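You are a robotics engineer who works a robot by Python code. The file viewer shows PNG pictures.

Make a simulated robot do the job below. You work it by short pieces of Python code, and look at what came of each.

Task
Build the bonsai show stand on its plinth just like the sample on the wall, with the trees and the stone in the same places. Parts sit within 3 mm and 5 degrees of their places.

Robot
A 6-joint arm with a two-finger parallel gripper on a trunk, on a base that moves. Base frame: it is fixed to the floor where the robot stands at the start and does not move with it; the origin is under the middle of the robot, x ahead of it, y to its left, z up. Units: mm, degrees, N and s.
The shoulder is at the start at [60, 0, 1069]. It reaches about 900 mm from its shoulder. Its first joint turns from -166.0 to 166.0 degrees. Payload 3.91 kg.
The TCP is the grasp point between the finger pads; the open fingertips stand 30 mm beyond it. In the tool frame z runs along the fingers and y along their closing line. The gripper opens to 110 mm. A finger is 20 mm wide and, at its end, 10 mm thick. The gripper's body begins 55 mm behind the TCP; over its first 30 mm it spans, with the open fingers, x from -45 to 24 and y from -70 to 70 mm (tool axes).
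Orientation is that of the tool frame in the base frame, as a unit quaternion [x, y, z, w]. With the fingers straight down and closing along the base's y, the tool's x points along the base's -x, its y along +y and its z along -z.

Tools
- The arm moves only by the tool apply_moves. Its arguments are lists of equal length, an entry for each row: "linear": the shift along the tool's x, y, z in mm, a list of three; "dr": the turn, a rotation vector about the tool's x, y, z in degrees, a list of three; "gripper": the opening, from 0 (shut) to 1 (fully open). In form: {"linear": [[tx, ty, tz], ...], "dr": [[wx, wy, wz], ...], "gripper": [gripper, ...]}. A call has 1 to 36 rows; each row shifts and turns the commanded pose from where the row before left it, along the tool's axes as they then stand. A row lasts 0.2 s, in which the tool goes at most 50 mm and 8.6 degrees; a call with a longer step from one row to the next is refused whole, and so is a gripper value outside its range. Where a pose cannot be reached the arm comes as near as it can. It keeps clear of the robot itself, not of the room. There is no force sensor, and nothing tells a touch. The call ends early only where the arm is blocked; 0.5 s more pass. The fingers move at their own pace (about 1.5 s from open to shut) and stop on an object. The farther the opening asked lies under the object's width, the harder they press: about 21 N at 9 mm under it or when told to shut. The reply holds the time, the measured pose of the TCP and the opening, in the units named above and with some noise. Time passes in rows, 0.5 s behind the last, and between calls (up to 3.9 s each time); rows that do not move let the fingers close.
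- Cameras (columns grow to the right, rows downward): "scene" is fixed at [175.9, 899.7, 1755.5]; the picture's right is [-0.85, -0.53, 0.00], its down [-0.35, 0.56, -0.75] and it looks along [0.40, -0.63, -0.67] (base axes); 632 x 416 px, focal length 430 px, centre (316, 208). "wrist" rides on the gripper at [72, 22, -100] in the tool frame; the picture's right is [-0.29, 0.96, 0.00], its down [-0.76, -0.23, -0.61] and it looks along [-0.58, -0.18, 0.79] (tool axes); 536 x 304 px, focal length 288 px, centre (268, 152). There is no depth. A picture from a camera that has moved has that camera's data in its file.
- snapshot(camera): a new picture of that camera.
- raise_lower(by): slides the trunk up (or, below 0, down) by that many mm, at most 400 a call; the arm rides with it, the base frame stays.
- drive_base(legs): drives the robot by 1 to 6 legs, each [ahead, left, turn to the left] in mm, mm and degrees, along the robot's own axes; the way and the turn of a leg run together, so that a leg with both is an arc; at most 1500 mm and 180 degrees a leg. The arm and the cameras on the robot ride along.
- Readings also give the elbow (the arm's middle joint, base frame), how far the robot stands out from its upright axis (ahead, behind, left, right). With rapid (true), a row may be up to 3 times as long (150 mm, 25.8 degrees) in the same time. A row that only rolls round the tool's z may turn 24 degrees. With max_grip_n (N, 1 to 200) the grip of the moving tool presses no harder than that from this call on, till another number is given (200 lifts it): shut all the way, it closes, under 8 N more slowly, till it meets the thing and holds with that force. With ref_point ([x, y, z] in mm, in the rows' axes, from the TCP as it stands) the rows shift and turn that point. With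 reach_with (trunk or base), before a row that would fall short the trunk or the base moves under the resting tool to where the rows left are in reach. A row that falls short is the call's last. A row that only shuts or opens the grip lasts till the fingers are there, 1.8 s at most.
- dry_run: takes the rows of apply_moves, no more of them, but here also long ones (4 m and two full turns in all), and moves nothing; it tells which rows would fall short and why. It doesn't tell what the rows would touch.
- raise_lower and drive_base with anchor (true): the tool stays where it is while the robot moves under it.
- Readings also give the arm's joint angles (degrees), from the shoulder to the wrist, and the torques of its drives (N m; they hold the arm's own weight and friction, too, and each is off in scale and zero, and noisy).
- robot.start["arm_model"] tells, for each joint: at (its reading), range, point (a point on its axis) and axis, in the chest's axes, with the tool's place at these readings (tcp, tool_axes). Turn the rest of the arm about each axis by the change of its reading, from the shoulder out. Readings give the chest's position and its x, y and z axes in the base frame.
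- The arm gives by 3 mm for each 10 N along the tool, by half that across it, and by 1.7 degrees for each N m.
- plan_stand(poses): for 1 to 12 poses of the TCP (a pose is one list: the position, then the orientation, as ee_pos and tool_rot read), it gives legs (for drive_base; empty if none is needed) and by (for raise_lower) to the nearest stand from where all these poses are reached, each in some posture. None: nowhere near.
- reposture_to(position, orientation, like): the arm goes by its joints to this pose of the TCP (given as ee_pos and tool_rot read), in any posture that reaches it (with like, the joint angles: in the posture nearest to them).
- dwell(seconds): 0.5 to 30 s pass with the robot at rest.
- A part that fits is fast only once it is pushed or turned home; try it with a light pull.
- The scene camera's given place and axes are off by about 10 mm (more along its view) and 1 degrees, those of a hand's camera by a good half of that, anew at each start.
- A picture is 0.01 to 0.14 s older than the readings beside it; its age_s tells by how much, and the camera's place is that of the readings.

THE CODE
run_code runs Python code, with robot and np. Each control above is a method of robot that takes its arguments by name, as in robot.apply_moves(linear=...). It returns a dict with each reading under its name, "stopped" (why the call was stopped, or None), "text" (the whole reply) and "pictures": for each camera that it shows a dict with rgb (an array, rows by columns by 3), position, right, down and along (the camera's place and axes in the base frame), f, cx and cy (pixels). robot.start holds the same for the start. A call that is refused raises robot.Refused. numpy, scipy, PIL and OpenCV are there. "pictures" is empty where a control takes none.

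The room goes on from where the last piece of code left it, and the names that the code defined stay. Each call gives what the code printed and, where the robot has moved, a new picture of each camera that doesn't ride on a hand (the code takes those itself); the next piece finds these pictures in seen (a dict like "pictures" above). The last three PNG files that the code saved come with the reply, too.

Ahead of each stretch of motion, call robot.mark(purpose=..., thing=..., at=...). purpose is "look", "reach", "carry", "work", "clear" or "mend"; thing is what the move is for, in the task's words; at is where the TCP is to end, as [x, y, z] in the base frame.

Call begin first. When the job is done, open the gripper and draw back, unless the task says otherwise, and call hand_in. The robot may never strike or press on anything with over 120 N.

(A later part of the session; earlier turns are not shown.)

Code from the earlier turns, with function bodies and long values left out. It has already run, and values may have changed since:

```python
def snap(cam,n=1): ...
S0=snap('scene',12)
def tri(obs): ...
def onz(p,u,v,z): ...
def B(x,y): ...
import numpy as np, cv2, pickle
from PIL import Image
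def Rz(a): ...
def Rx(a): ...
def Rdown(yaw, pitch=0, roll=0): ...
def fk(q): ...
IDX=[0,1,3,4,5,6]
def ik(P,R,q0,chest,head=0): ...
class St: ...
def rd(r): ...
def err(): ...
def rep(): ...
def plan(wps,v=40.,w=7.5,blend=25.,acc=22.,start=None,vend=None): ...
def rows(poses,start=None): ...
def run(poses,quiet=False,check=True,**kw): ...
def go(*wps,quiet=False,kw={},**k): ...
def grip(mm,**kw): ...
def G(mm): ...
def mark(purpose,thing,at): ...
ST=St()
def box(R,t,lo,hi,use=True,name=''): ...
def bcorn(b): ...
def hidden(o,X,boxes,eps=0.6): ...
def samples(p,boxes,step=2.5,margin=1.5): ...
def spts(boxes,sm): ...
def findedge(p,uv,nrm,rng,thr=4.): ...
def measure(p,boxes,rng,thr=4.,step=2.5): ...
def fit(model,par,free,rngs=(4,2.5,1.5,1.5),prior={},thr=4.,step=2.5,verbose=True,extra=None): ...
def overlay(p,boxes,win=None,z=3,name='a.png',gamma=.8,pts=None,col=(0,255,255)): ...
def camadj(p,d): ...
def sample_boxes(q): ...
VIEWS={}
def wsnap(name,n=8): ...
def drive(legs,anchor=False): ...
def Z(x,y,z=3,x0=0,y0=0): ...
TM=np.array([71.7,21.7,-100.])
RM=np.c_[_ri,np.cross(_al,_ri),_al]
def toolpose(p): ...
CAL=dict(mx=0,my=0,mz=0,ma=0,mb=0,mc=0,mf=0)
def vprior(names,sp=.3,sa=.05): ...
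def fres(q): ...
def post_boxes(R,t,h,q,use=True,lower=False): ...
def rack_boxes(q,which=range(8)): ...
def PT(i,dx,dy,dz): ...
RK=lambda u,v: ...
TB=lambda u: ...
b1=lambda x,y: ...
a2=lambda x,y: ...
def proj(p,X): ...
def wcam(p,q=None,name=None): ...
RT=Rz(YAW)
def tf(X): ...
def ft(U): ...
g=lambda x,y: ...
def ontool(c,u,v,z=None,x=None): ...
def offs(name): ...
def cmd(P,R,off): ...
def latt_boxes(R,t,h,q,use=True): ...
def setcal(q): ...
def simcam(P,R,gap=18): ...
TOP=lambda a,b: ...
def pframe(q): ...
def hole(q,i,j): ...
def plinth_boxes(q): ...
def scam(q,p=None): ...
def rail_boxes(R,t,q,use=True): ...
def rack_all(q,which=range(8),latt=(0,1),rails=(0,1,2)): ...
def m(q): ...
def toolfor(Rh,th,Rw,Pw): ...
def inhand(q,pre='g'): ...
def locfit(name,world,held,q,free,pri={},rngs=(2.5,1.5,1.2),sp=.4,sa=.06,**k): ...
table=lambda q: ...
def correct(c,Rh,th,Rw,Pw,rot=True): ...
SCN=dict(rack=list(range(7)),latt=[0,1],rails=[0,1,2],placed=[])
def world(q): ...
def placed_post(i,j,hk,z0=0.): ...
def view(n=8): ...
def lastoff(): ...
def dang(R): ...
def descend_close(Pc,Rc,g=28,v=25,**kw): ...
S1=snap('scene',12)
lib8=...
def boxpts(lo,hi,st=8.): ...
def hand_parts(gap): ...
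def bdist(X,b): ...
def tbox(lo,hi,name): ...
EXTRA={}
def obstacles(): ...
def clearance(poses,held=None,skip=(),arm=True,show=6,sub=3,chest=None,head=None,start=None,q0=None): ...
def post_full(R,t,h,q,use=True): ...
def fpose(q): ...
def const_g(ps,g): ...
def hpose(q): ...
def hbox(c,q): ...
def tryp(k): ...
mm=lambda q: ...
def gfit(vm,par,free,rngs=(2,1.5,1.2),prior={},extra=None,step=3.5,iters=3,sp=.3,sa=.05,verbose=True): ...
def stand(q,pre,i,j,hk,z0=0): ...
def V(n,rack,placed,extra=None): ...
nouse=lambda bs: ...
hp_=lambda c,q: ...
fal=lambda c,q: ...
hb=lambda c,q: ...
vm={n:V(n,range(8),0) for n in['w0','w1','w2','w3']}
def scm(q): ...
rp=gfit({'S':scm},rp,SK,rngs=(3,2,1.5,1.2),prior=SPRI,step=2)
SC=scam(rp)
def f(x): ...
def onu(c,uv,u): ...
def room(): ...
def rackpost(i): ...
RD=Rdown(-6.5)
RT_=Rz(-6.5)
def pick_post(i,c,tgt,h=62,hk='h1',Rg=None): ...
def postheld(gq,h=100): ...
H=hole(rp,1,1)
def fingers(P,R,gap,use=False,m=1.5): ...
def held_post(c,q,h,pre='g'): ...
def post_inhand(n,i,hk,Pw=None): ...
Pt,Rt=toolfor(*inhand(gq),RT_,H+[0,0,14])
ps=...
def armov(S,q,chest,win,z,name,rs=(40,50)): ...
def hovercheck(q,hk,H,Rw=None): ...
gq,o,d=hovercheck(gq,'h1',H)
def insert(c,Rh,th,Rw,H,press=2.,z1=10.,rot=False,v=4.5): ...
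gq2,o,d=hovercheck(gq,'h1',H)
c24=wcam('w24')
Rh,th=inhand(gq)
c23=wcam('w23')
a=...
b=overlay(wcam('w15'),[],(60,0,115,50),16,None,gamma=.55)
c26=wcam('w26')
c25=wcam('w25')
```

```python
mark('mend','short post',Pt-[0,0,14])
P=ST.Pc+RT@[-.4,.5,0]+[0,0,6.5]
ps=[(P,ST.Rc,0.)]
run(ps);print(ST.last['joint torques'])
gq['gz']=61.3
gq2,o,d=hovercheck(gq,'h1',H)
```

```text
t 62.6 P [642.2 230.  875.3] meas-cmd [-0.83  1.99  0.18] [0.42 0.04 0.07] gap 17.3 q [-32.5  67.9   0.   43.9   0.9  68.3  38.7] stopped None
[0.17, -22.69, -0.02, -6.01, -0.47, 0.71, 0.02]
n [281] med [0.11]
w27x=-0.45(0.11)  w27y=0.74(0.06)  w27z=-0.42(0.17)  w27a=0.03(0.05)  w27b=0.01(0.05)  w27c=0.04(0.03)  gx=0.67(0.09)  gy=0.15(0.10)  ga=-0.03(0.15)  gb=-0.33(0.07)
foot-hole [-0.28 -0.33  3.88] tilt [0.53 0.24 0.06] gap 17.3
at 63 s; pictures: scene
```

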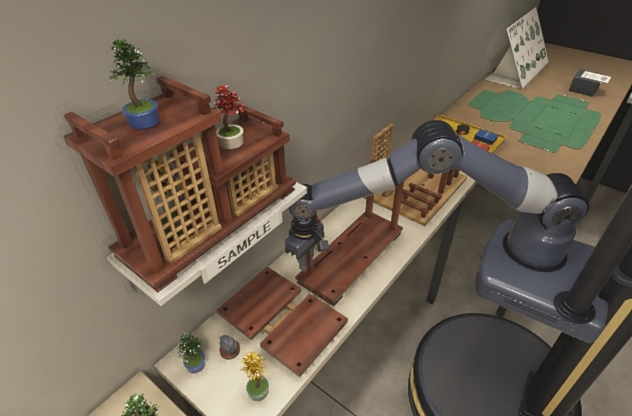

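```python
mark('work','short post',Pt-[0,0,14])
go((ST.Pc-[0,0,6],None,0),v=4);print(ST.last['joint torques'])
gq2,o,d=hovercheck(gq2,'h1',H)
```

```text
t 63.3 P [643.3 229.6 871.3] meas-cmd [0.27 1.59 2.18] [0.65 0.02 0.07] gap 17.3 q [-32.4  68.3   0.   43.7   1.   68.   38.6] stopped None
[1.61, -18.95, -0.2, -4.92, -0.67, 0.51, -0.04]
n [279] med [0.1]
w28x=-0.85(0.11)  w28y=0.65(0.06)  w28z=-0.24(0.17)  w28a=-0.01(0.05)  w28b=0.02(0.05)  w28c=0.05(0.03)  gx=0.53(0.07)  gy=0.13(0.10)  ga=-0.06(0.15)  gb=-0.19(0.08)
foot-hole [ 0.2  -0.36  0.4 ] tilt [0.7  0.35 0.06] gap 17.3
at 63 s; pictures: scene
```

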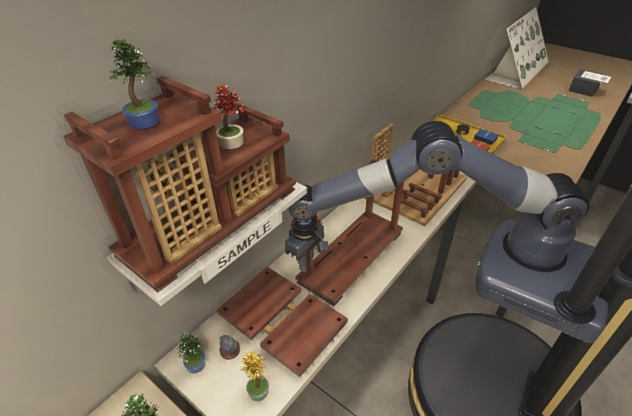

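```python
def jac(q):
    P0,R0,_=fk(q);J=[]
    for i in IDX:
        d=np.array(q,float);d[i]+=.01;P,R,_=fk(d);J.append(np.r_[P-P0,dang(R@R0.T)]/.01)
    return np.array(J).T
prev=None
for l in ST.log[2:]:
    vs=[(n,v) for n,v in VIEWS.items() if np.allclose(v['Pm'],l['P'])]
    P,R=l['P'],l['R']
    if vs: cc=wcam(vs[0][0]);P,R=(cc['P'],cc['R']) if int(vs[0][0][1:])>=19 or vs[0][0] in vm else toolpose(vs[0][1])
    e=np.r_[P-l['Pc'],dang(R@l['Rc'].T)];eq=np.linalg.solve(jac(l['q']),e)
    print('%5.1f'%l['t'],vs[0][0] if vs else '  ',l['Pc'].round(0),'e',e,'eq',eq,'dq',(l['q']-prev)[IDX].round(1) if prev is not None else '','tq',np.array(l['tq'])[IDX]);prev=l['q']
```

```text
3.7 w2 [ 520. -440. 1085.] e [ 1.47 -0.55 -0.01 -0.17 -0.02  0.28] eq [-0.1   0.17 -0.27 -0.13 -0.03 -0.16] dq  tq [ -0.38 -16.44  -6.76   0.08   0.15  -0.11]
  5.5 w3 [ 588. -426. 1055.] e [ 0.63 -0.02 -0.91  0.04  0.07 -0.11] eq [-0.04  0.18 -0.16 -0.01  0.06  0.15] dq [-5.3  8.9 -9.4  0.3  0.9  6.4] tq [ -0.05 -18.86  -6.47   0.04   0.17  -0.1 ]
  7.3    [ 590. -426.  991.] e [ 0.04  1.62  1.15 -0.04  0.19  0.06] eq [-0.19 -0.13  0.03 -0.14  0.24  0.17] dq [-0.3  3.5  4.9 -0.3 -8.7 -0.2] tq [ -0.16 -17.98  -6.99   0.08   0.27  -0.12]
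  7.8 w4 [ 590. -426.  991.] e [-0.45  1.11  1.44 -0.    0.25  0.06] eq [-0.12 -0.13 -0.02 -0.15  0.36  0.1 ] dq [ 0.1  0.   0.1  0.   0.1 -0.1] tq [ -0.87 -19.14  -6.69   0.04   0.09  -0.02]
 11.2 w5 [ 526. -131. 1105.] e [-2.63  1.69 -0.3  -0.04  0.16  0.07] eq [-0.24 -0.3   0.45 -0.04  0.01  0.19] dq [-30.9 -30.6  27.4   0.1   3.2  30.8] tq [ -0.16 -10.28  -6.7    0.06   0.15  -0.09]
 13.0 w6 [ 606.  -87. 1029.] e [-0.39  2.45 -0.54  0.18  0.06  0.24] eq [-0.21  0.03  0.06  0.19 -0.03 -0.1 ] dq [-5.6 16.5 -9.9  0.2 -6.9  5.6] tq [ -0.67 -16.01  -6.41   0.11   0.05  -0.05]
 13.8 w7 [ 604.  -89. 1017.] e [0.35 1.54 0.43 0.12 0.12 0.23] eq [-0.12  0.08 -0.22  0.14  0.25 -0.16] dq [ 0.4  0.6  1.1  0.  -1.7 -0.3] tq [ -0.1  -15.97  -6.02   0.08   0.1    0.  ]
 14.8 w8 [ 603.  -88. 1001.] e [ 0.17  1.26  3.93  0.11 -0.05  0.2 ] eq [-0.1  -0.3  -0.27  0.11  0.51 -0.15] dq [-0.2  0.6  1.3  0.  -1.9  0.1] tq [ -0.27 -11.41  -3.64   0.19  -0.19  -0.08]
 15.5 w9 [603. -88. 998.] e [1.31 0.64 7.24 0.27 0.02 0.25] eq [ 0.05 -0.37 -0.79  0.3   1.18 -0.42] dq [ 0.2  0.2 -0.3  0.1  0.1 -0.2] tq [-0.51 -8.78 -2.21 -0.05 -0.19 -0.02]
 16.6 w10 [ 603.  -88. 1008.] e [-0.85  1.68  0.47  0.15 -0.21  0.17] eq [-0.14 -0.25  0.32  0.16 -0.29 -0.09] dq [-0.2 -0.7  0.4 -0.2  0.1  0.3] tq [ -0.28 -14.99  -5.39   0.24   0.51  -0.11]
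 17.8 w11 [600. -88. 992.] e [-0.41  0.33  7.6   0.21 -0.3   0.25] eq [ 0.04 -0.81 -0.14  0.22  0.65 -0.39] dq [ 0.1  0.6  1.   0.1 -1.7 -0.2] tq [-0.01 -6.77 -1.09  0.08  0.31 -0.04]
 18.5    [602. -88. 998.] e [-0.72  1.5   1.35  0.19  0.01  0.02] eq [-0.1  -0.2   0.06  0.21  0.14 -0.01] dq [-0.2  0.2 -0.3 -0.2  0.4  0.6] tq [ -0.41 -15.57  -6.37   0.11   0.09  -0.06]
 22.4 w12 [ 585. -487. 1049.] e [ 1.29 -1.09 -1.76  0.12  0.2   0.11] eq [-0.01  0.55 -0.7  -0.03  0.37 -0.1 ] dq [ 41.5  15.6 -36.   -0.1  20.7 -41.5] tq [ -0.52 -20.3   -6.56   0.05   0.07  -0.06]
 24.3 w13 [ 584. -486.  991.] e [ 0.63  0.42 -1.56  0.06  0.26  0.2 ] eq [-0.11  0.28 -0.24 -0.12  0.2  -0.07] dq [ 0.   2.4  5.7  0.  -8.2  0. ] tq [ -0.29 -19.66  -7.17  -0.06   0.08  -0.06]
 28.7 w14 [ 510.  -76. 1022.] e [-1.34 -0.37  0.77  0.06 -0.15  0.04] eq [ 0.06 -0.33  0.31  0.06 -0.13 -0.13] dq [-43.7 -32.2  47.5  -0.2 -15.5  43.9] tq [ -0.61 -10.7   -5.92   0.14   0.04  -0.12]
 32.9 w15 [ 519. -563.  985.] e [-0.4   1.9  -1.58 -0.07 -0.3  -0.2 ] eq [-0.03 -0.36  0.96  0.18 -0.85  0.19] dq [ 53.2  33.  -48.    0.5  14.9 -93.5] tq [ -0.85 -20.36  -6.85   0.02   0.15   0.02]
 35.4 w16 [ 561. -599.  885.] e [-1.15  1.76 -0.24  0.06  0.14 -0.14] eq [-0.05 -0.34  0.75 -0.07 -0.27  0.2 ] dq [ -0.6  17.5 -17.1  -0.2  -0.1 -47.6] tq [ -0.84 -22.8   -6.89   0.04   0.    -0.01]
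 36.5    [ 561. -599.  828.] e [ 0.66 -0.33 -1.14  0.01  0.16 -0.19] eq [-0.06  0.37 -0.58 -0.12  0.33  0.29] dq [ 0.   5.8 -1.7  0.  -4.1  0.1] tq [ -0.77 -23.79  -6.52   0.06   0.    -0.01]
 37.5 w17 [ 561. -599.  828.] e [ 1.01 -0.02 -0.47 -0.02  0.26 -0.16] eq [-0.13  0.34 -0.64 -0.22  0.46  0.35] dq [ 0.   0.  -0.1 -0.1  0.1  0. ] tq [ -0.24 -23.35  -6.21   0.01   0.18  -0.07]
 38.6 w18 [ 561. -594.  868.] e [-0.06  1.72  0.66  0.05  0.12 -0.19] eq [-0.11 -0.25  0.4  -0.05 -0.03  0.32] dq [-0.4 -5.   3.2  0.   1.9  0.4] tq [ -0.87 -22.59  -7.06   0.03   0.15  -0.03]
 44.4 w19 [511. -64. 940.] e [-0.69  1.2   1.04  0.13  0.06  0.13] eq [-0.19 -0.23  0.15  0.11 -0.03 -0.11] dq [-77.9 -11.2  48.7 -54.   29.5  99.8] tq [ -0.76 -17.49  -2.75  -0.61   1.11   0.  ]
 45.1 w20 [511. -71. 930.] e [-1.85  0.96  1.12  0.14  0.06  0.19] eq [-0.25 -0.34  0.45  0.14 -0.14  0.05] dq [ 0.6  1.   0.6 -0.3 -1.2  1. ] tq [ -0.85 -18.42  -2.38  -0.55   1.19   0.03]
 46.1 w21 [512. -70. 917.] e [-1.22  0.77  2.61  0.12  0.14  0.15] eq [-0.18 -0.49  0.4   0.08 -0.02 -0.2 ] dq [ 0.1  1.7 -1.1  0.1 -0.4  0.5] tq [ -1.11 -15.6   -2.98  -0.27  -0.16   0.05]
 47.3 w22 [512. -70. 917.] e [-0.64  0.24  0.47 -0.05  0.14  0.14] eq [-0.09 -0.09  0.18 -0.04 -0.   -0.07] dq [ 0.1  0.3 -0.2 -0.1  0.   0. ] tq [ -1.03 -18.15  -2.24  -0.49   1.13   0.05]
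 53.5 w23 [ 518. -358.  938.] e [-0.82  0.85  0.22 -0.21 -0.03  0.08] eq [-0.11 -0.22  0.35 -0.2  -0.27  0.14] dq [ 61.4 -25.2   4.8  54.2 -47.6   2.6] tq [ -0.54 -14.81  -4.95   0.07   0.05   0.05]
 54.7    [ 519. -358.  857.] e [ 0.61  1.25  1.51 -0.31  0.09  0.16] eq [-0.31 -0.23  0.1  -0.45  0.04  0.48] dq [ -0.1   9.3   1.1   0.  -10.3   0.1] tq [ -0.57 -17.17  -4.03   0.04   0.06  -0.11]
 55.4 w24 [ 519. -358.  857.] e [-0.25  1.22  0.72  0.05  0.32  0.17] eq [-0.16 -0.06 -0.05 -0.17  0.41  0.11] dq [ 0.1  0.2 -0.6  0.3  0.8 -0.4] tq [ -0.61 -16.28  -3.4   -0.01   0.16  -0.11]
 60.7 w25 [642. 231. 883.] e [-0.64  3.6  -1.34  0.07  0.12  0.11] eq [-0.27  0.41 -0.6   0.14  0.25  0.11] dq [-64.4  17.6 -42.9   0.5  25.4  64.3] tq [ -0.72 -22.67  -6.01   0.12   0.    -0.09]
 61.9 w26 [643. 227. 869.] e [-0.85  2.74  8.71  0.53 -0.16  0.02] eq [-0.14 -0.89  0.2   0.38  0.27 -0.02] dq [ 0.5  0.   1.1  0.4 -1.5 -0.6] tq [  0.69 -12.38  -0.98  -0.59   0.17  -0.04]
 62.6 w27 [643. 228. 875.] e [-1.02  2.5  -0.86  0.47  0.06  0.05] eq [-0.1   0.04  0.09  0.46 -0.32 -0.13] dq [-0.1  0.   0.3  0.  -0.2  0.1] tq [  0.17 -22.69  -6.01  -0.47   0.71   0.02]
 63.3 w28 [643. 228. 869.] e [-0.71  2.33  1.65  0.59  0.04  0.05] eq [-0.05 -0.21  0.12  0.56 -0.19 -0.22] dq [ 0.1  0.4 -0.2  0.1 -0.3 -0.1] tq [  1.61 -18.95  -4.92  -0.67   0.51  -0.04]
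at 63 s; pictures: none, as the robot has not moved
```

```python
for k in['B1','B2','B3','B4']: rp.update({k+'u':0,k+'v':0,k+'a':0})
SCN['placed'].append(lambda q:stand(q,'B1',1,1,'h1'))
def reach_post(i,wps,g_=G(36),Rg=None,hz=142,dry=False):
    Rg=RD if Rg is None else Rg
    tgt=rackpost(i)+[0,0,hz]
    ps=const_g(plan(wps+[(tgt+[0,0,30]-OFF,Rg,None),(tgt-OFF,Rg,None,20)],blend=35),g_)
    clearance(ps,start=(ST.Pc,ST.Rc,g_),show=5)
    return tgt,ps
OFF=np.array([-.4,1.2,0.])
P=ST.Pc.copy()
tgt,ps=reach_post(4,[(P+RT@[-12,0,0]+[0,0,9],None,None,18),(P+RT@[-70,0,0]+[0,0,14],None,None,30),(ft([55,745,965]),RD,None),(ft([-5,590,975]),RD,None),(ft([-5,410,975]),RD,None)])
```

```text
clr 6 row 1/25 ('finger', 'part@192,813,858')
  clr 10 row 1/25 ('finger', 'part@192,813,910')
  clr 14 row 0/25 ('body', 'part@192,813,910')
  clr 15 row 24/25 ('finger', 'part@135,154,897')
  clr 15 row 24/25 ('finger', 'part@135,154,845')
  q min [-37.  14.  47.   0.  47. -32.   0.] max [ 38.  67. 118.   0.  67.  43.   0.] maxstep [8. 6. 7. 0. 3. 8.]
at 63 s; pictures: none, as the robot has not moved
```

```python
def do_reach(tgt,ps,thing='short post',g_=36):
    mark('clear',thing,ps[2][0]);grip(g_,quiet=True)
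    mark('reach',thing,tgt-[0,0,78]);run(ps)
    n=view();q,o=locfit(n,world,None,rp,[],verbose=False);c=o[0];print('tool-post',RT.T@(c['P']-tgt),dang(c['R']@RD.T));return o
o=do_reach(tgt,ps)
def post_inhand(n,i,hk,Pw=None):
    q,o=locfit(n,world,None,rp,[],verbose=False)
    c=wcam(n,{n+k:CAL[n+k]*.6 for k in'xyzabc'});Pw=rackpost(i) if Pw is None else Pw;th=c['R'].T@(Pw-c['P'])
    zt=c['R'].T@np.array([0,0,-1.]);gb=np.degrees(np.arctan2(zt[0],zt[2]));print('expected',th,gb)
    q=dict(rp,gx=th[0],gy=0,gz=th[2],ga=0,gb=gb,gc=0,gL=th[2])
    return locfit(n,world,lambda c,q:held_post(c,q,q[hk]),q,['gx','gy','gz','ga','gb'],pri={'gz':(th[2],.5),'gx':(th[0],.5),'ga':(0,.2),'gb':(gb,.2),'gy':(0,.4)},rngs=(3,2.5,1.5,1.2))
gq,o=pick_post(4,o[0],tgt,66);overlay(*o,(160,0,400,200),4,'b.png')
H=hole(rp,1,0);Pt,Rt=toolfor(*inhand(gq),RT_,H+[0,0,11.5]);P=ST.Pc.copy();Pt=Pt-OFF
ps=plan([(P+[0,0,18],None,0,14),(P+[0,0,140],None,0),(ft([90,290,1000]),Rt,0),(ft([-5,420,960]),Rt,0),(ft([-5,580,945]),Rt,0),(ft([110,653,930]),Rt,0),(Pt+[0,0,30],Rt,0,28),(Pt,Rt,0,12)],blend=40)
clearance(ps,postheld(gq),show=7)
```

```text
t 70.8 P [ 511.4 -418.3  940.7] meas-cmd [ 0.1  -0.08  2.79] [0.   0.   0.08] gap 35.4 q [ 37.9  44.3   0.   77.9   0.   57.8 -31.3] stopped None
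tool-post [ 0.75 -0.6   3.21] [-0.05 -0.09  0.  ]
t 72.8 P [ 509.1 -418.2  860.2] meas-cmd [-1.53 -0.66  1.5 ] [ 0.06 -0.1   0.08] gap 17.5 q [ 38.   52.8   0.   79.4   0.1  47.9 -31.5] stopped None
expected [-0.76  0.64 64.06] -0.09260401013485962
n [717] med [0.23]
w30x=0.40(0.01)  w30y=-0.24(0.03)  w30z=0.09(0.03)  w30a=0.04(0.01)  w30b=0.08(0.02)  w30c=-0.05(0.01)  gx=-1.23(0.16)  gy=0.10(0.11)  gz=63.57(0.39)  ga=0.02(0.19)  gb=0.09(0.13)
  clr -5 row 0/27 ('held', 'part@165,229,787')
  clr 4 row 26/27 ('held', 'part@143,653,802')
  clr 12 row 0/27 ('held', 'table')
  clr 18 row 0/27 ('body', 'part@135,94,897')
  clr 21 row 0/27 ('body', 'part@135,94,845')
  clr 27 row 0/27 ('finger', 'part@135,94,845')
  clr 30 row 0/27 ('finger', 'part@135,94,897')
  q min [-24.  17.  70.  -0.  43. -31.   0.] max [ 38.  55. 119.   0.  63.  31.   0.] maxstep [7. 5. 8. 0. 5. 7.]
at 73 s; pictures: scene, b.png
```

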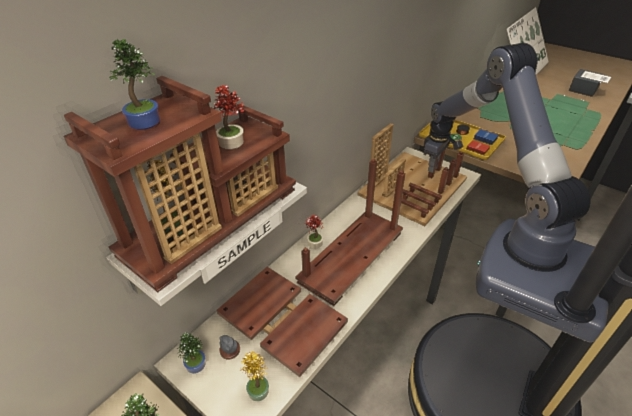

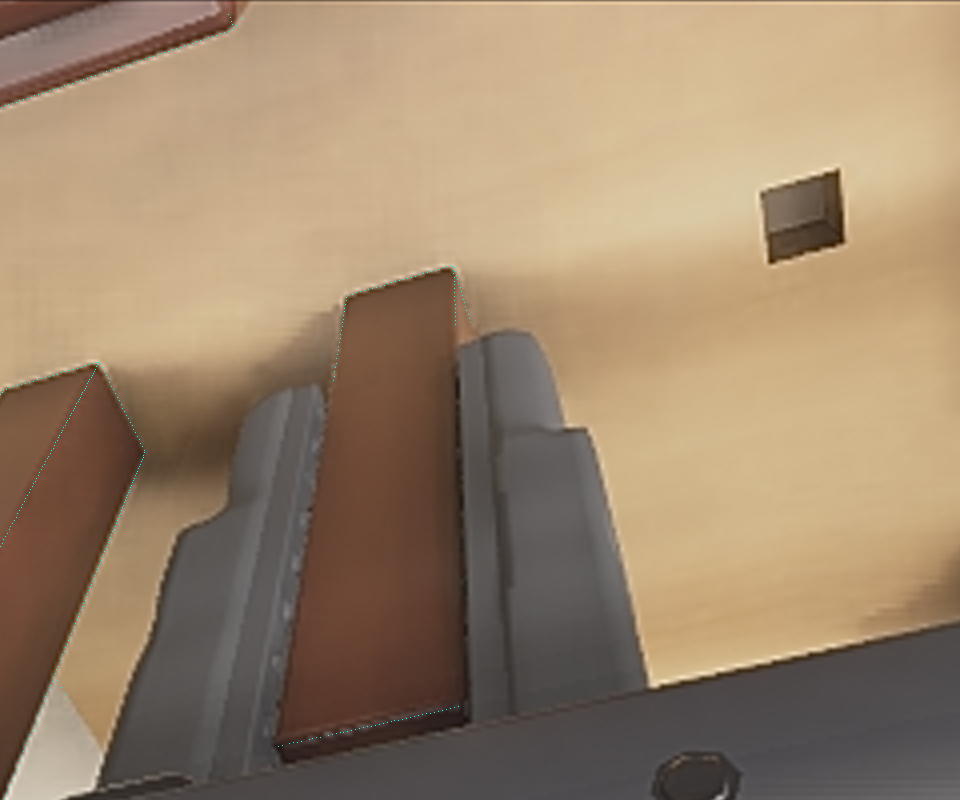

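```python
Pt=Pt+[0,0,1.]
ps=plan([(P+[0,0,18],None,0,14),(P+[0,0,65],None,0),(ft([115,290,935]),Rt,0),(ft([-5,420,930]),Rt,0),(ft([-5,580,925]),Rt,0),(ft([110,653,920]),Rt,0),(Pt+[0,0,26],Rt,0,28),(Pt,Rt,0,10)],blend=40)
clearance(ps,postheld(gq),show=8)
mark('carry','short post',Pt-[0,0,12])
run(ps);gq,o,d=hovercheck(gq,'h1',H);overlay(*o,None,3,'a.png');
```

```text
clr -5 row 0/25 ('held', 'part@165,229,787')
  clr 4 row 24/25 ('held', 'part@143,653,802')
  clr 12 row 0/25 ('held', 'table')
  clr 18 row 0/25 ('body', 'part@135,94,897')
  clr 22 row 0/25 ('body', 'part@135,94,845')
  clr 27 row 0/25 ('finger', 'part@135,94,845')
  clr 30 row 0/25 ('finger', 'part@135,94,897')
  clr 33 row 9/25 ('held', 'part@100,369,821')
  q min [-24.  22.  70.  -0.  38. -31.   0.] max [ 38.  55. 120.   0.  58.  31.   0.] maxstep [7. 4. 8. 0. 3. 7.]
t 78.8 P [620.1  74.8 884.6] meas-cmd [-1.87  3.32 -0.56] [-0.01  0.09  0.08] gap 17.5 q [-19.9  54.3   0.   70.2   0.   55.5  26.4] stopped None
n [616] med [0.16]
w31x=-0.19(0.05)  w31y=0.03(0.11)  w31z=-0.24(0.07)  w31a=-0.03(0.03)  w31b=-0.03(0.03)  w31c=0.01(0.02)  gx=-1.25(0.09)  gy=0.07(0.11)  ga=0.03(0.14)  gb=0.18(0.08)
foot-hole [-0.66  1.04 12.13] tilt [-0.07  0.12  0.06] gap 17.5
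at 79 s; pictures: scene, a.png
```

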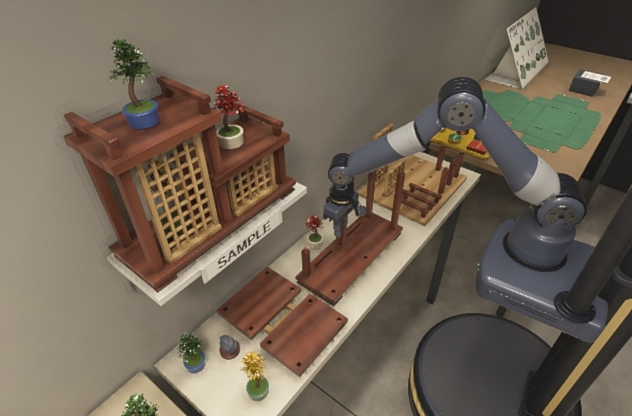

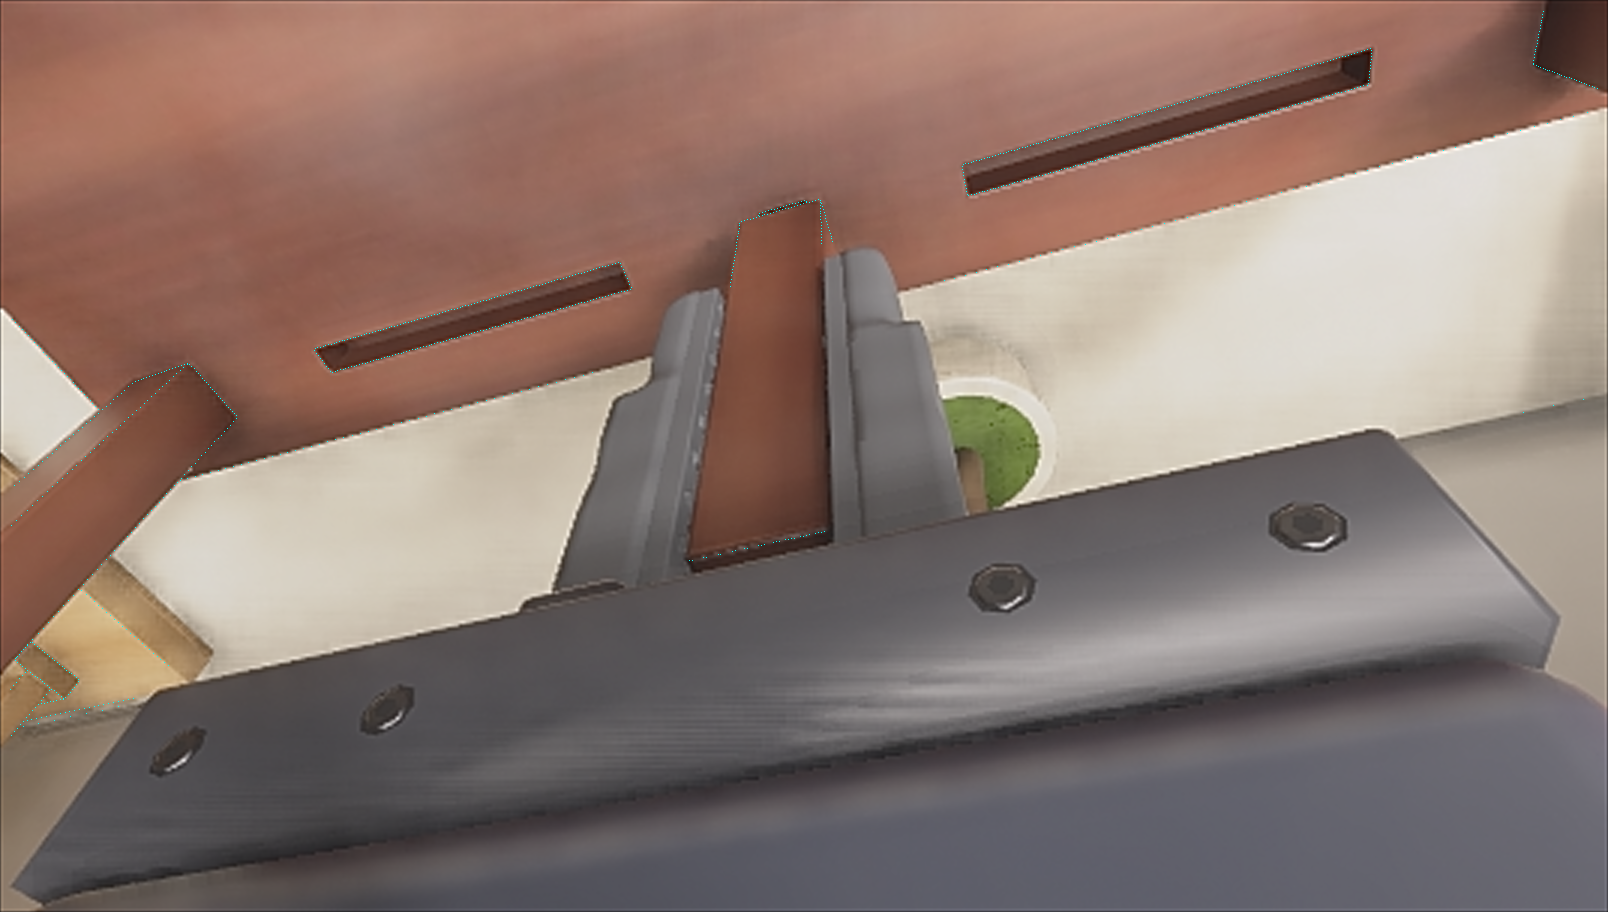

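```python
def seat(check,d,thing,gain=.5,press=1.5,maxtry=4,ok=1.6):
    """check()->d (foot minus place, table axes). Lowers the part, easing and nudging if it catches."""
    for k in range(maxtry):
        lat=RT@np.r_[-np.clip(d[:2]*gain,-6,6),0]
        if k==0:
            mark('work',thing,ST.P-[0,0,d[2]]);z1=min(d[2],10.)
            P1=ST.Pc+lat+[0,0,z1-d[2]];P2=P1-[0,0,z1+press];zfree=ST.P[2]-ST.Pc[2]
            ps=[(P1,ST.Rc,ST.g)]+plan([(P2,None,None)],v=4,start=(P1,ST.Rc,ST.g))
        elif d[2]>5:
            mark('mend',thing,ST.P-[0,0,d[2]]);load=ST.P[2]-ST.Pc[2]-zfree
            lat=RT@np.r_[-np.clip(d[:2],-2,2),0];P1=ST.Pc+lat+[0,0,max(load-2.5,0)];ps=[(P1,ST.Rc,ST.g)]
            if k>1: ps+=[(P1+RT@[.9*np.cos(a),.9*np.sin(a),0],ST.Rc,ST.g) for a in np.radians([0,90,180,270])]+[(P1,ST.Rc,ST.g)]
        else:
            mark('work',thing,ST.P-[0,0,d[2]]);ps=plan([(ST.Pc-[0,0,d[2]+press],None,None)],v=4)
        run(const_g(ps,ST.g),quiet=True);d=check();print('   load',round(ST.P[2]-ST.Pc[2]-zfree,1),np.array(ST.last['joint torques']))
        if d[2]<ok: return True
    return False
def chk():
    global o
    q_,o,d=hovercheck(gq,'h1',H);return d
print(seat(chk,d,'short post',gain=.45));overlay(*o,(160,0,400,200),4,'a.png');
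```

```text
n [558] med [0.14]
w32x=0.09(0.05)  w32y=0.07(0.10)  w32z=0.27(0.06)  w32a=-0.03(0.03)  w32b=-0.02(0.04)  w32c=0.03(0.02)  gx=-1.19(0.07)  gy=0.07(0.09)  ga=0.02(0.14)  gb=0.21(0.08)
foot-hole [-0.43 -0.22  0.58] tilt [ 0.03 -0.03  0.03] gap 17.5
   load 2.5 [ -0.33 -14.45   0.04  -3.32   0.06   0.39  -0.04]
True
at 80 s; pictures: scene, a.png
```

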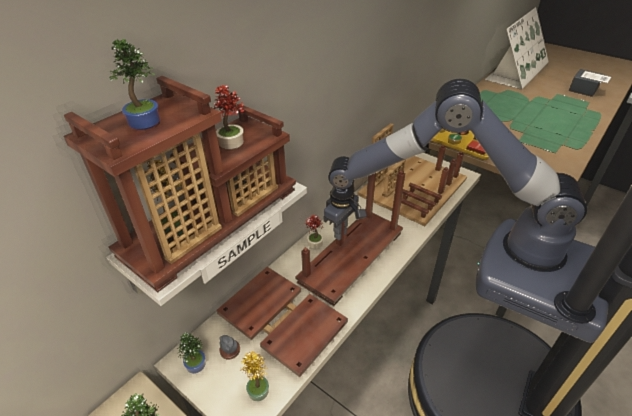

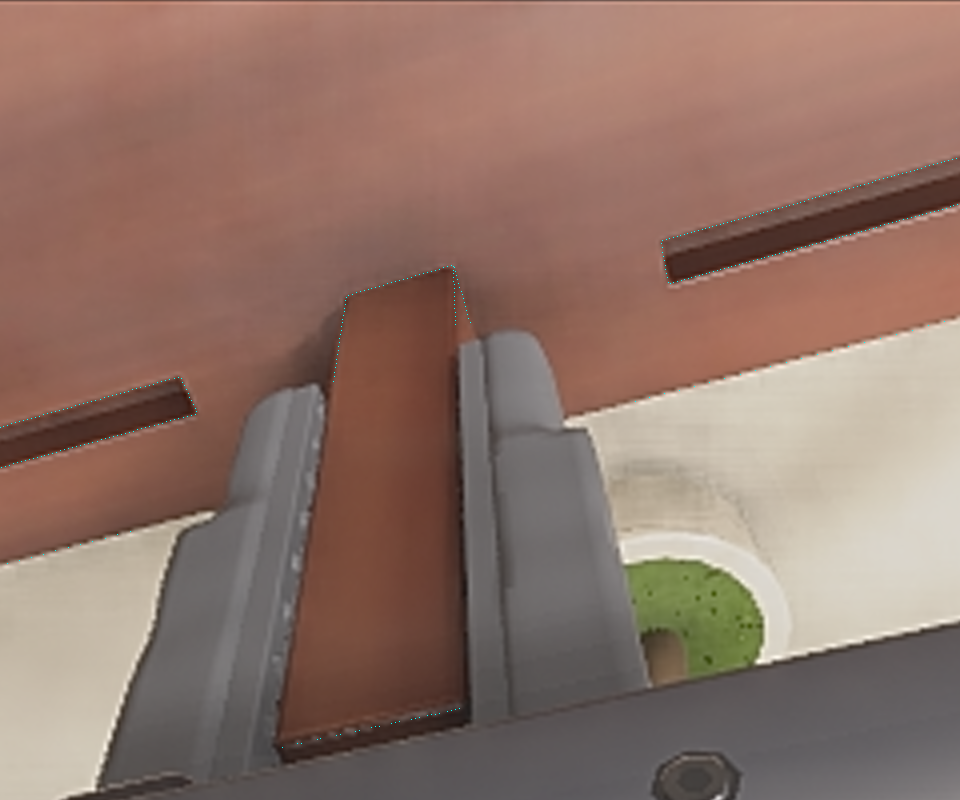

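```python
SCN['placed'].append(lambda q:stand(q,'B2',1,0,'h1'))
def circ(C,r,n=48):
    a=np.linspace(0,2*np.pi,n,endpoint=False);return np.array(C)+np.c_[r*np.cos(a),r*np.sin(a),0*a]
for n in['w25','w31','w32']: print(n,[CAL.get(n+k) for k in 'xyz'])
obs=[(wcam('w5'),*Z(1422,266,4,100,0)),(wcam('w6'),*Z(1375,158,4,100,0)),(wcam('w14'),*Z(1380,456,4,100,0)),(wcam('w25'),*Z(421,580))]
X,e=tri(obs);print(tf(X),e)
ims=[]
for n,win in[('w6',(400,0,520,100)),('w14',(400,75,520,175)),('w25',(85,135,205,235)),('w31',(270,100,390,200))]:
    ims.append(overlay(wcam(n),[],win,7,None,pts=np.vstack([circ(X,17),circ(X+[0,0,1],21.5),circ([X[0],X[1],778.4],19)])))
Image.fromarray(np.vstack([np.hstack(ims[:2]),np.hstack(ims[2:])])).save('a.png')
for nm,pts in[('top',[(wcam('w5'),*Z(1555,385,4,100,0)),(wcam('w6'),*Z(1570,290,4,100,0)),(SC,*B(795,185))]),('leaf',[(wcam('w5'),*Z(1558,268,4,100,0)),(wcam('w6'),*Z(1552,137,4,100,0)),(wcam('w14'),*Z(1532,488,4,100,0))]),('leaf2',[(wcam('w5'),*Z(1397,388,4,100,0)),(wcam('w6'),*Z(1337,308,4,100,0)),(wcam('w14'),*Z(1358,573,4,100,0))])]:
    Y,e=tri(pts);print(nm,tf(Y),e)
```

```text
w25 [np.float64(0.1458550594593571), np.float64(-0.04636338657653576), np.float64(-0.3897325234617502)]
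w31 [np.float64(-0.19075448425743977), np.float64(0.0339761402421325), np.float64(-0.23734363958939877)]
w32 [np.float64(0.09002785648816922), np.float64(0.06773420793423797), np.float64(0.26873733136488653)]
[266.84 679.   807.58] [0.48148892790372766, 0.42856358829545604, 0.6538381060451167, 0.5993827647902479]
top [271.45 678.33 893.94] [2.124336488645625, 1.8771792396195477, 1.5820316285342906]
leaf [251.39 693.49 858.47] [0.20624708095446842, 0.12144264551831094, 0.09160437826536333]
leaf2 [307.71 669.78 815.35] [2.2431521551575218, 2.0702143518048426, 1.0789622041904703]
at 80 s; pictures: a.png
```

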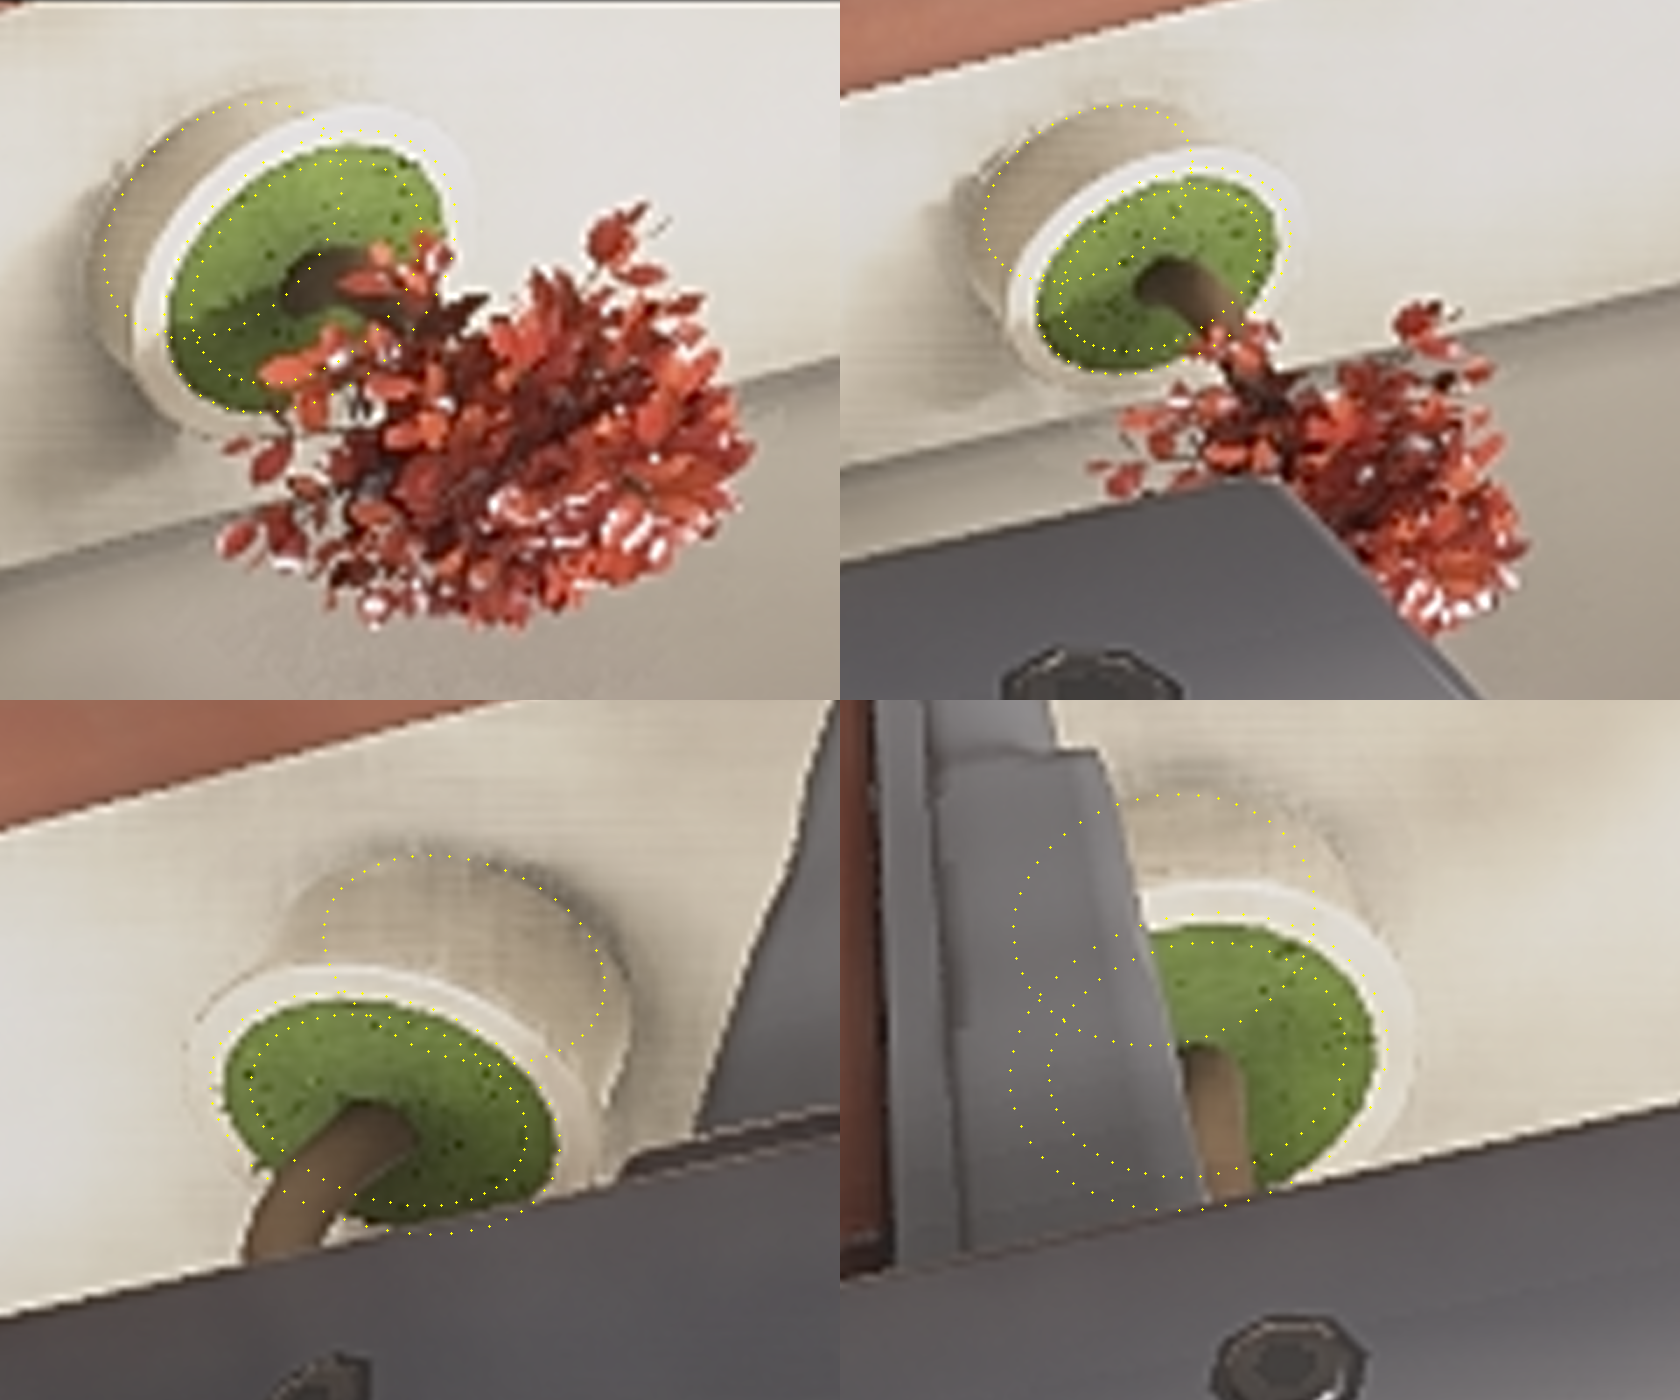

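```python
def cylpts(r,z0,z1,st=7.):
    return np.vstack([circ([0,0,z],r,max(12,int(6.3*r/st))) for z in np.linspace(z0,z1,max(2,int((z1-z0)/st)+1))])
def cylboxes(C,r,z0,z1):
    return [box(Rz(a),np.array([C[0],C[1],0.]),(-r,-r*.27,z0),(r,r*.27,z1),use=False) for a in range(0,180,30)]
ZT=778.4
RED=ft([266.8,679,ZT])
EXTRA.pop('redtree');EXTRA['redcrown']=cylboxes(ft([268,679,0]),28,845,897)
def Rtilt(head,t,top=True): return Rdown(-6.5+head,t,180 if top else 0)
def static_clear(P,R,gap,skip=()):
    out=[]
    parts={n:(x@R.T+P,0) for n,x in hand_parts(gap).items()};parts['wrist']=(np.array([P-R[:,2]*d for d in(150,175,205)]),np.array([38,40,44]))
    for b in obstacles():
        if any(s in b['name'] for s in skip): continue
        for n,(X,r) in parts.items(): out.append(((bdist(X,b)-r).min(),n,b['name']))
    return sorted(out)
_BODY=np.vstack([boxpts((-24,-53,-75),(24,53,-55)),boxpts((-46,-30,-130),(-24,30,-72)),boxpts((-30,-55,-135),(30,55,-75))])
res=[]
for hd in(-35,-40,-45,-50,-55,-60,-65):
    for t in(40,45,50,55):
        R=Rtilt(hd,t);P=RED+[0,0,20]-R[:,2]*16
        s_=static_clear(P,R,66);res.append((s_[0][0],hd,t,[(round(a),b,c) for a,b,c in s_[:4]]))
for r_ in sorted(res,reverse=True)[:8]: print(r_)
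```

```text
(np.float64(2.4294372515228133), -40, 45, [(2, 'finger', 'table'), (3, 'finger', 'part@143,653,802'), (3, 'body', 'part@191,653,858'), (4, 'body', 'part@192,813,858')])
(np.float64(0.6882099473566754), -45, 45, [(1, 'wrist', 'part@192,813,858'), (2, 'finger', 'part@143,653,802'), (2, 'finger', 'table'), (3, 'wrist', 'part@192,813,910')])
(np.float64(-0.08587574882870541), -50, 40, [(0, 'body', 'redcrown'), (1, 'body', 'redcrown'), (2, 'finger', 'part@143,653,802'), (2, 'finger', 'table')])
(np.float64(-0.21022895969233346), -60, 40, [(0, 'body', 'redcrown'), (0, 'body', 'redcrown'), (0, 'wrist', 'part@192,813,910'), (0, 'finger', 'part@143,653,802')])
(np.float64(-0.24257944980935875), -55, 40, [(0, 'body', 'redcrown'), (0, 'body', 'redcrown'), (0, 'body', 'redcrown'), (1, 'finger', 'part@143,653,802')])
(np.float64(-0.2727933162062097), -35, 50, [(0, 'body', 'part@191,653,858'), (3, 'finger', 'part@143,653,802'), (3, 'finger', 'table'), (3, 'body', 'part@192,813,858')])
(np.float64(-0.3001902146774249), -40, 40, [(0, 'body', 'redcrown'), (0, 'body', 'redcrown'), (1, 'body', 'part@191,653,858'), (2, 'finger', 'table')])
(np.float64(-0.3343927514877052), -45, 40, [(0, 'body', 'redcrown'), (1, 'body', 'redcrown'), (2, 'finger', 'table'), (3, 'body', 'redcrown')])
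at 80 s; pictures: none, as the robot has not moved
```

```python
S3=snap('scene',12)
def handboxes(P,R,gap):
    bs=[box(R,P,(-24,-52.5,-73),(24,52.5,-55)),box(R,P,(-46,-25,-125),(-24,25,-80)),box(R,P,(-28,-52.5,-122),(28,52.5,-73)),box(R@RM,P+R@(TM+[CAL['mx'],CAL['my'],CAL['mz']]),(-16,-14,-26),(16,14,2))]
    for s in(-1,1): bs.append(box(R,P,(-10,s*gap/2,-55),(10,s*(gap/2+12),30)))
    return bs
ims=[]
for S,n,win in[(S0,'w0',(480,80,560,170)),(S1,'w14',(370,115,450,205)),(S3,'w32',(305,165,385,255))]:
    c=wcam(n);sc=scam(rp,S);ims.append(np.vstack([overlay(sc,[],win,8,None,gamma=.6),overlay(sc,handboxes(c['P'],c['R'],VIEWS[n]['gap']),win,8,None,gamma=.6)]))
Image.fromarray(np.hstack(ims)).save('a.png')
```

```text
at 80 s; pictures: a.png
```

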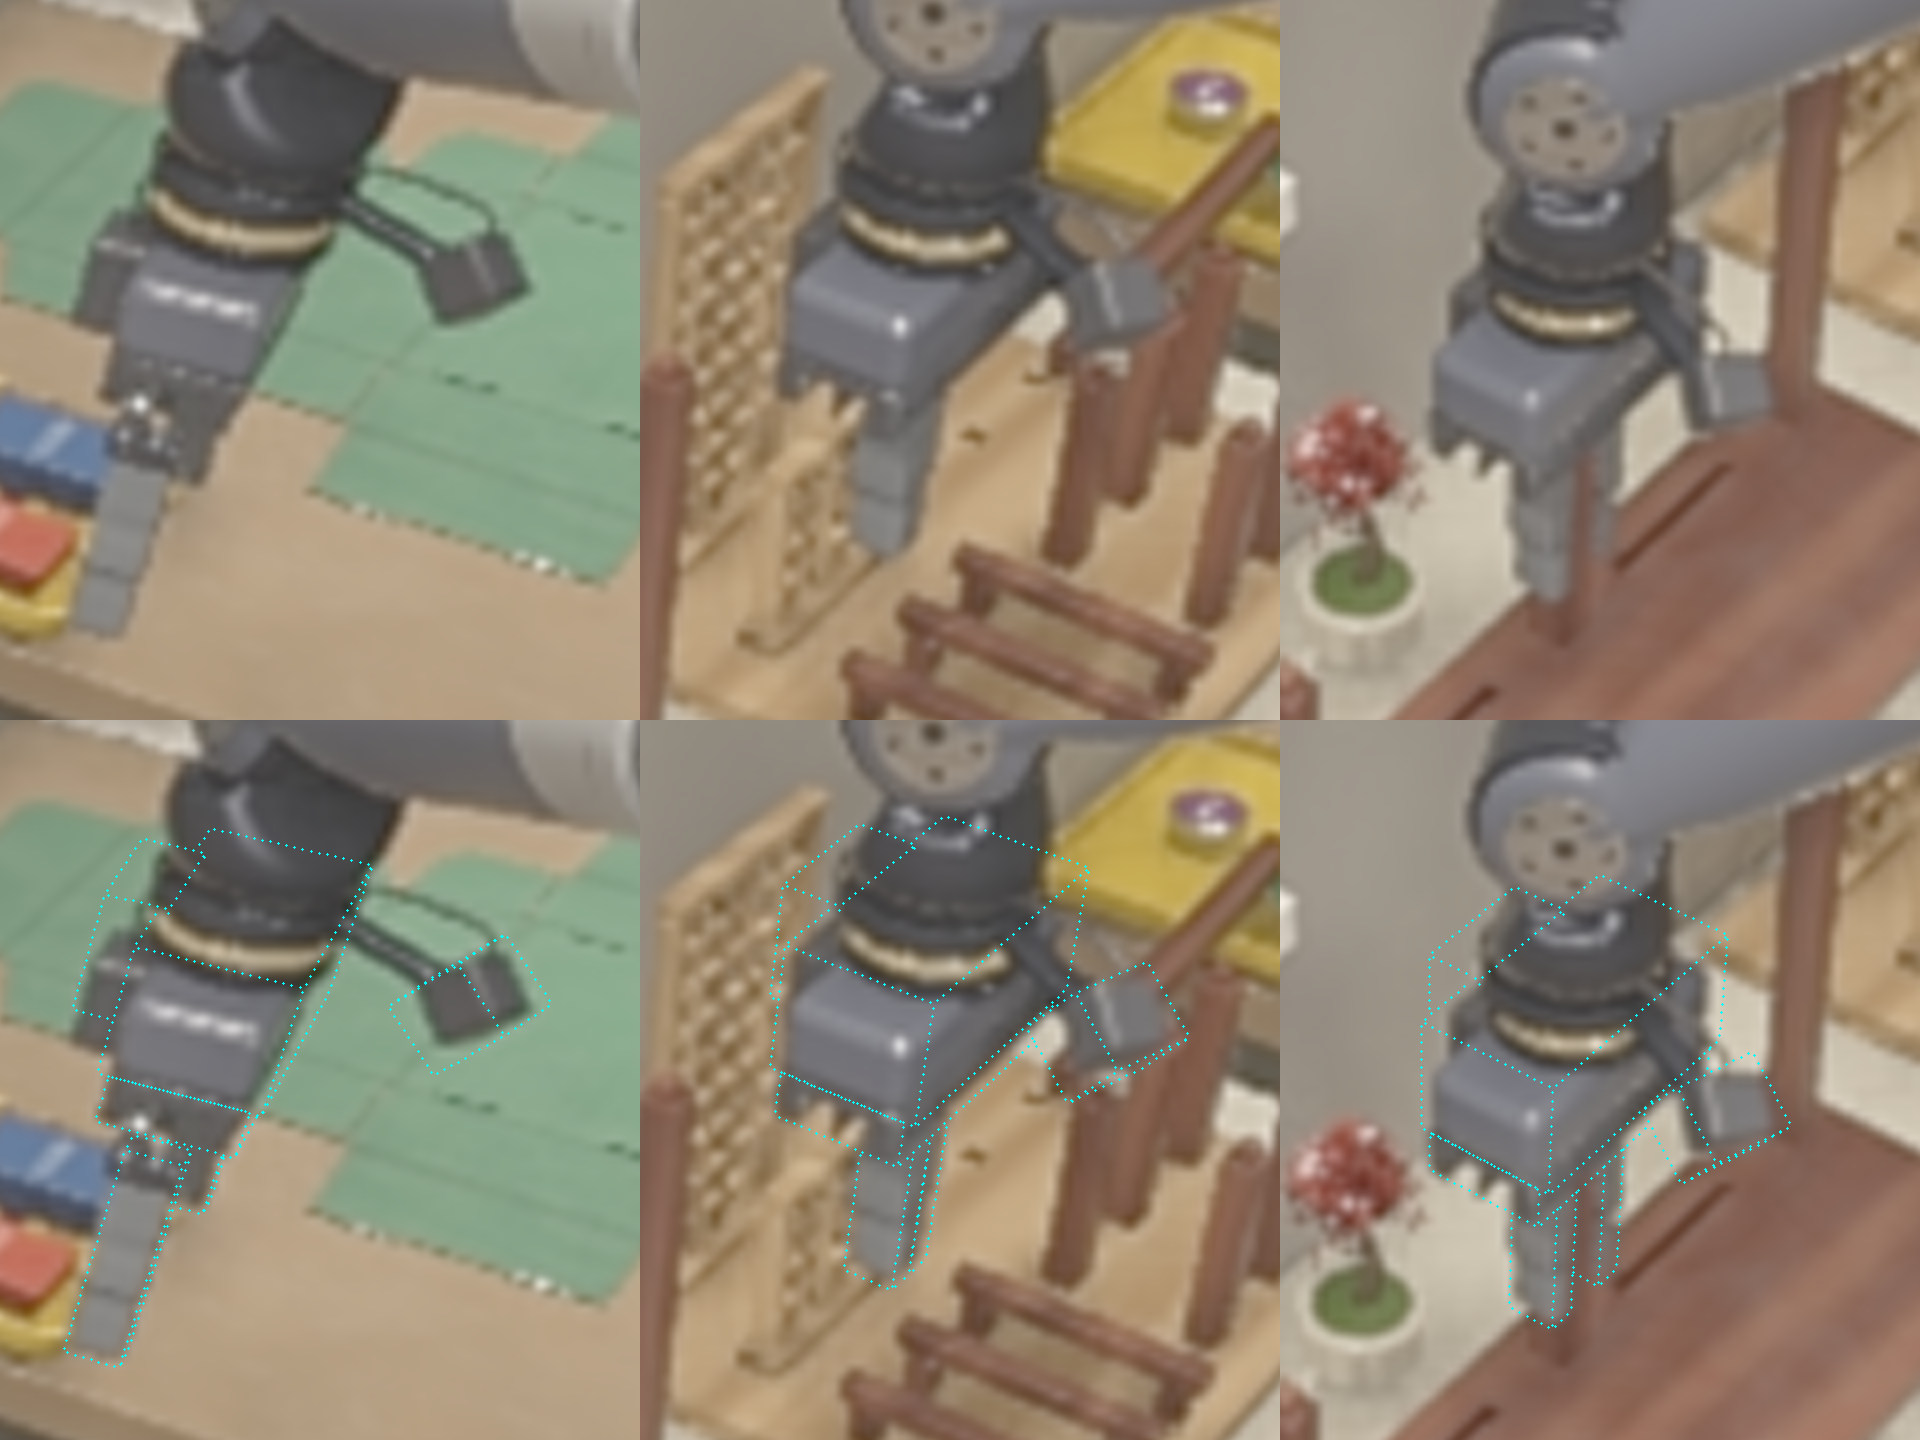

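```python
src=lib8.replace("np.array([Pa-Ra[:,2]*d for d in(150,175,205)]),50)","np.array([Pa-Ra[:,2]*d for d in(120,135,150,165,180,205)]),np.array([33,33,33,34,34,44]))").replace("(np.linspace(J[3],J[5],14),52)","(np.linspace(J[3],J[5],14),np.linspace(54,38,14))").replace("d=bdist(X,b).min()-r","d=(bdist(X,b)-r).min()").replace("def room():","def room_old():").replace("EXTRA={}","")
exec(src)
_BODY=np.vstack([boxpts((-24,-53.5,-110),(24,53.5,-55),6),boxpts((-46,-25,-108),(-24,25,-76),6)])
_cp=TM+[CAL['mx'],CAL['my'],CAL['mz']]
_CAM=np.vstack([boxpts((-13,-13,-27),(13,13,1),6)@RM.T+_cp]+[np.linspace([30,9,-138]+np.array(d),_cp+[5,1,-10]+np.array(d),8) for d in[(0,0,6),(0,0,-22),(0,6,0),(0,-6,0)]])
def static_clear(P,R,gap,skip=()):
    out=[]
    parts={n:(x@R.T+P,0) for n,x in hand_parts(gap).items()};parts['wrist']=(np.array([P-R[:,2]*d for d in(120,135,150,165,180,205)]),np.array([33,33,33,34,34,44]))
    for b in obstacles():
        if any(s in b['name'] for s in skip): continue
        for n,(X,r) in parts.items(): out.append(((bdist(X,b)-r).min(),n,b['name']))
    seen_=set();o2=[]
    for x in sorted(out):
        if x[1:] not in seen_: seen_.add(x[1:]);o2.append(x)
    return o2
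EXTRA['redcrown']=cylboxes(ft([268,679,0]),25,845,897)
res=[]
for hd in(-35,-38,-41,-44,-47,-50,-55,-60,-65,-70):
    for t in(36,40,44,48):
        R=Rtilt(hd,t);P=RED+[0,0,23]-R[:,2]*17
        s_=static_clear(P,R,62);res.append((round(s_[0][0],1),hd,t,[(round(a),b,c) for a,b,c in s_[:6]]))
for r_ in sorted(res,reverse=True)[:8]: print(r_)
```

```text
(np.float64(4.6), -44, 44, [(5, 'finger', 'part@143,653,802'), (5, 'body', 'part@191,653,858'), (6, 'finger', 'table'), (8, 'body', 'redcrown'), (11, 'wrist', 'part@192,813,858'), (11, 'finger', 'part@191,653,858')])
(np.float64(4.0), -47, 44, [(4, 'finger', 'part@143,653,802'), (6, 'finger', 'table'), (7, 'wrist', 'part@192,813,858'), (7, 'body', 'part@191,653,858'), (8, 'wrist', 'part@192,813,910'), (8, 'body', 'redcrown')])
(np.float64(3.6), -50, 40, [(4, 'body', 'redcrown'), (5, 'finger', 'part@143,653,802'), (6, 'finger', 'table'), (8, 'body', 'part@191,653,858'), (10, 'finger', 'wall'), (12, 'finger', 'redcrown')])
(np.float64(3.5), -41, 44, [(3, 'body', 'part@191,653,858'), (5, 'finger', 'part@143,653,802'), (6, 'finger', 'table'), (8, 'body', 'redcrown'), (9, 'finger', 'part@191,653,858'), (13, 'finger', 'wall')])
(np.float64(3.4), -44, 48, [(3, 'wrist', 'part@192,813,858'), (4, 'finger', 'part@143,653,802'), (5, 'body', 'part@191,653,858'), (6, 'finger', 'table'), (7, 'wrist', 'part@192,813,910'), (11, 'finger', 'part@191,653,858')])
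(np.float64(3.4), -47, 40, [(3, 'body', 'redcrown'), (5, 'finger', 'part@143,653,802'), (6, 'finger', 'table'), (7, 'body', 'part@191,653,858'), (11, 'finger', 'wall'), (12, 'finger', 'redcrown')])
(np.float64(3.4), -55, 40, [(3, 'body', 'redcrown'), (4, 'finger', 'part@143,653,802'), (6, 'finger', 'table'), (9, 'finger', 'wall'), (10, 'wrist', 'part@192,813,858'), (10, 'wrist', 'part@192,813,910')])
(np.float64(3.2), -41, 48, [(3, 'body', 'part@191,653,858'), (5, 'finger', 'part@143,653,802'), (6, 'finger', 'table'), (9, 'finger', 'part@191,653,858'), (10, 'wrist', 'part@192,813,858'), (12, 'body', 'redcrown')])
at 80 s; pictures: none, as the robot has not moved
```

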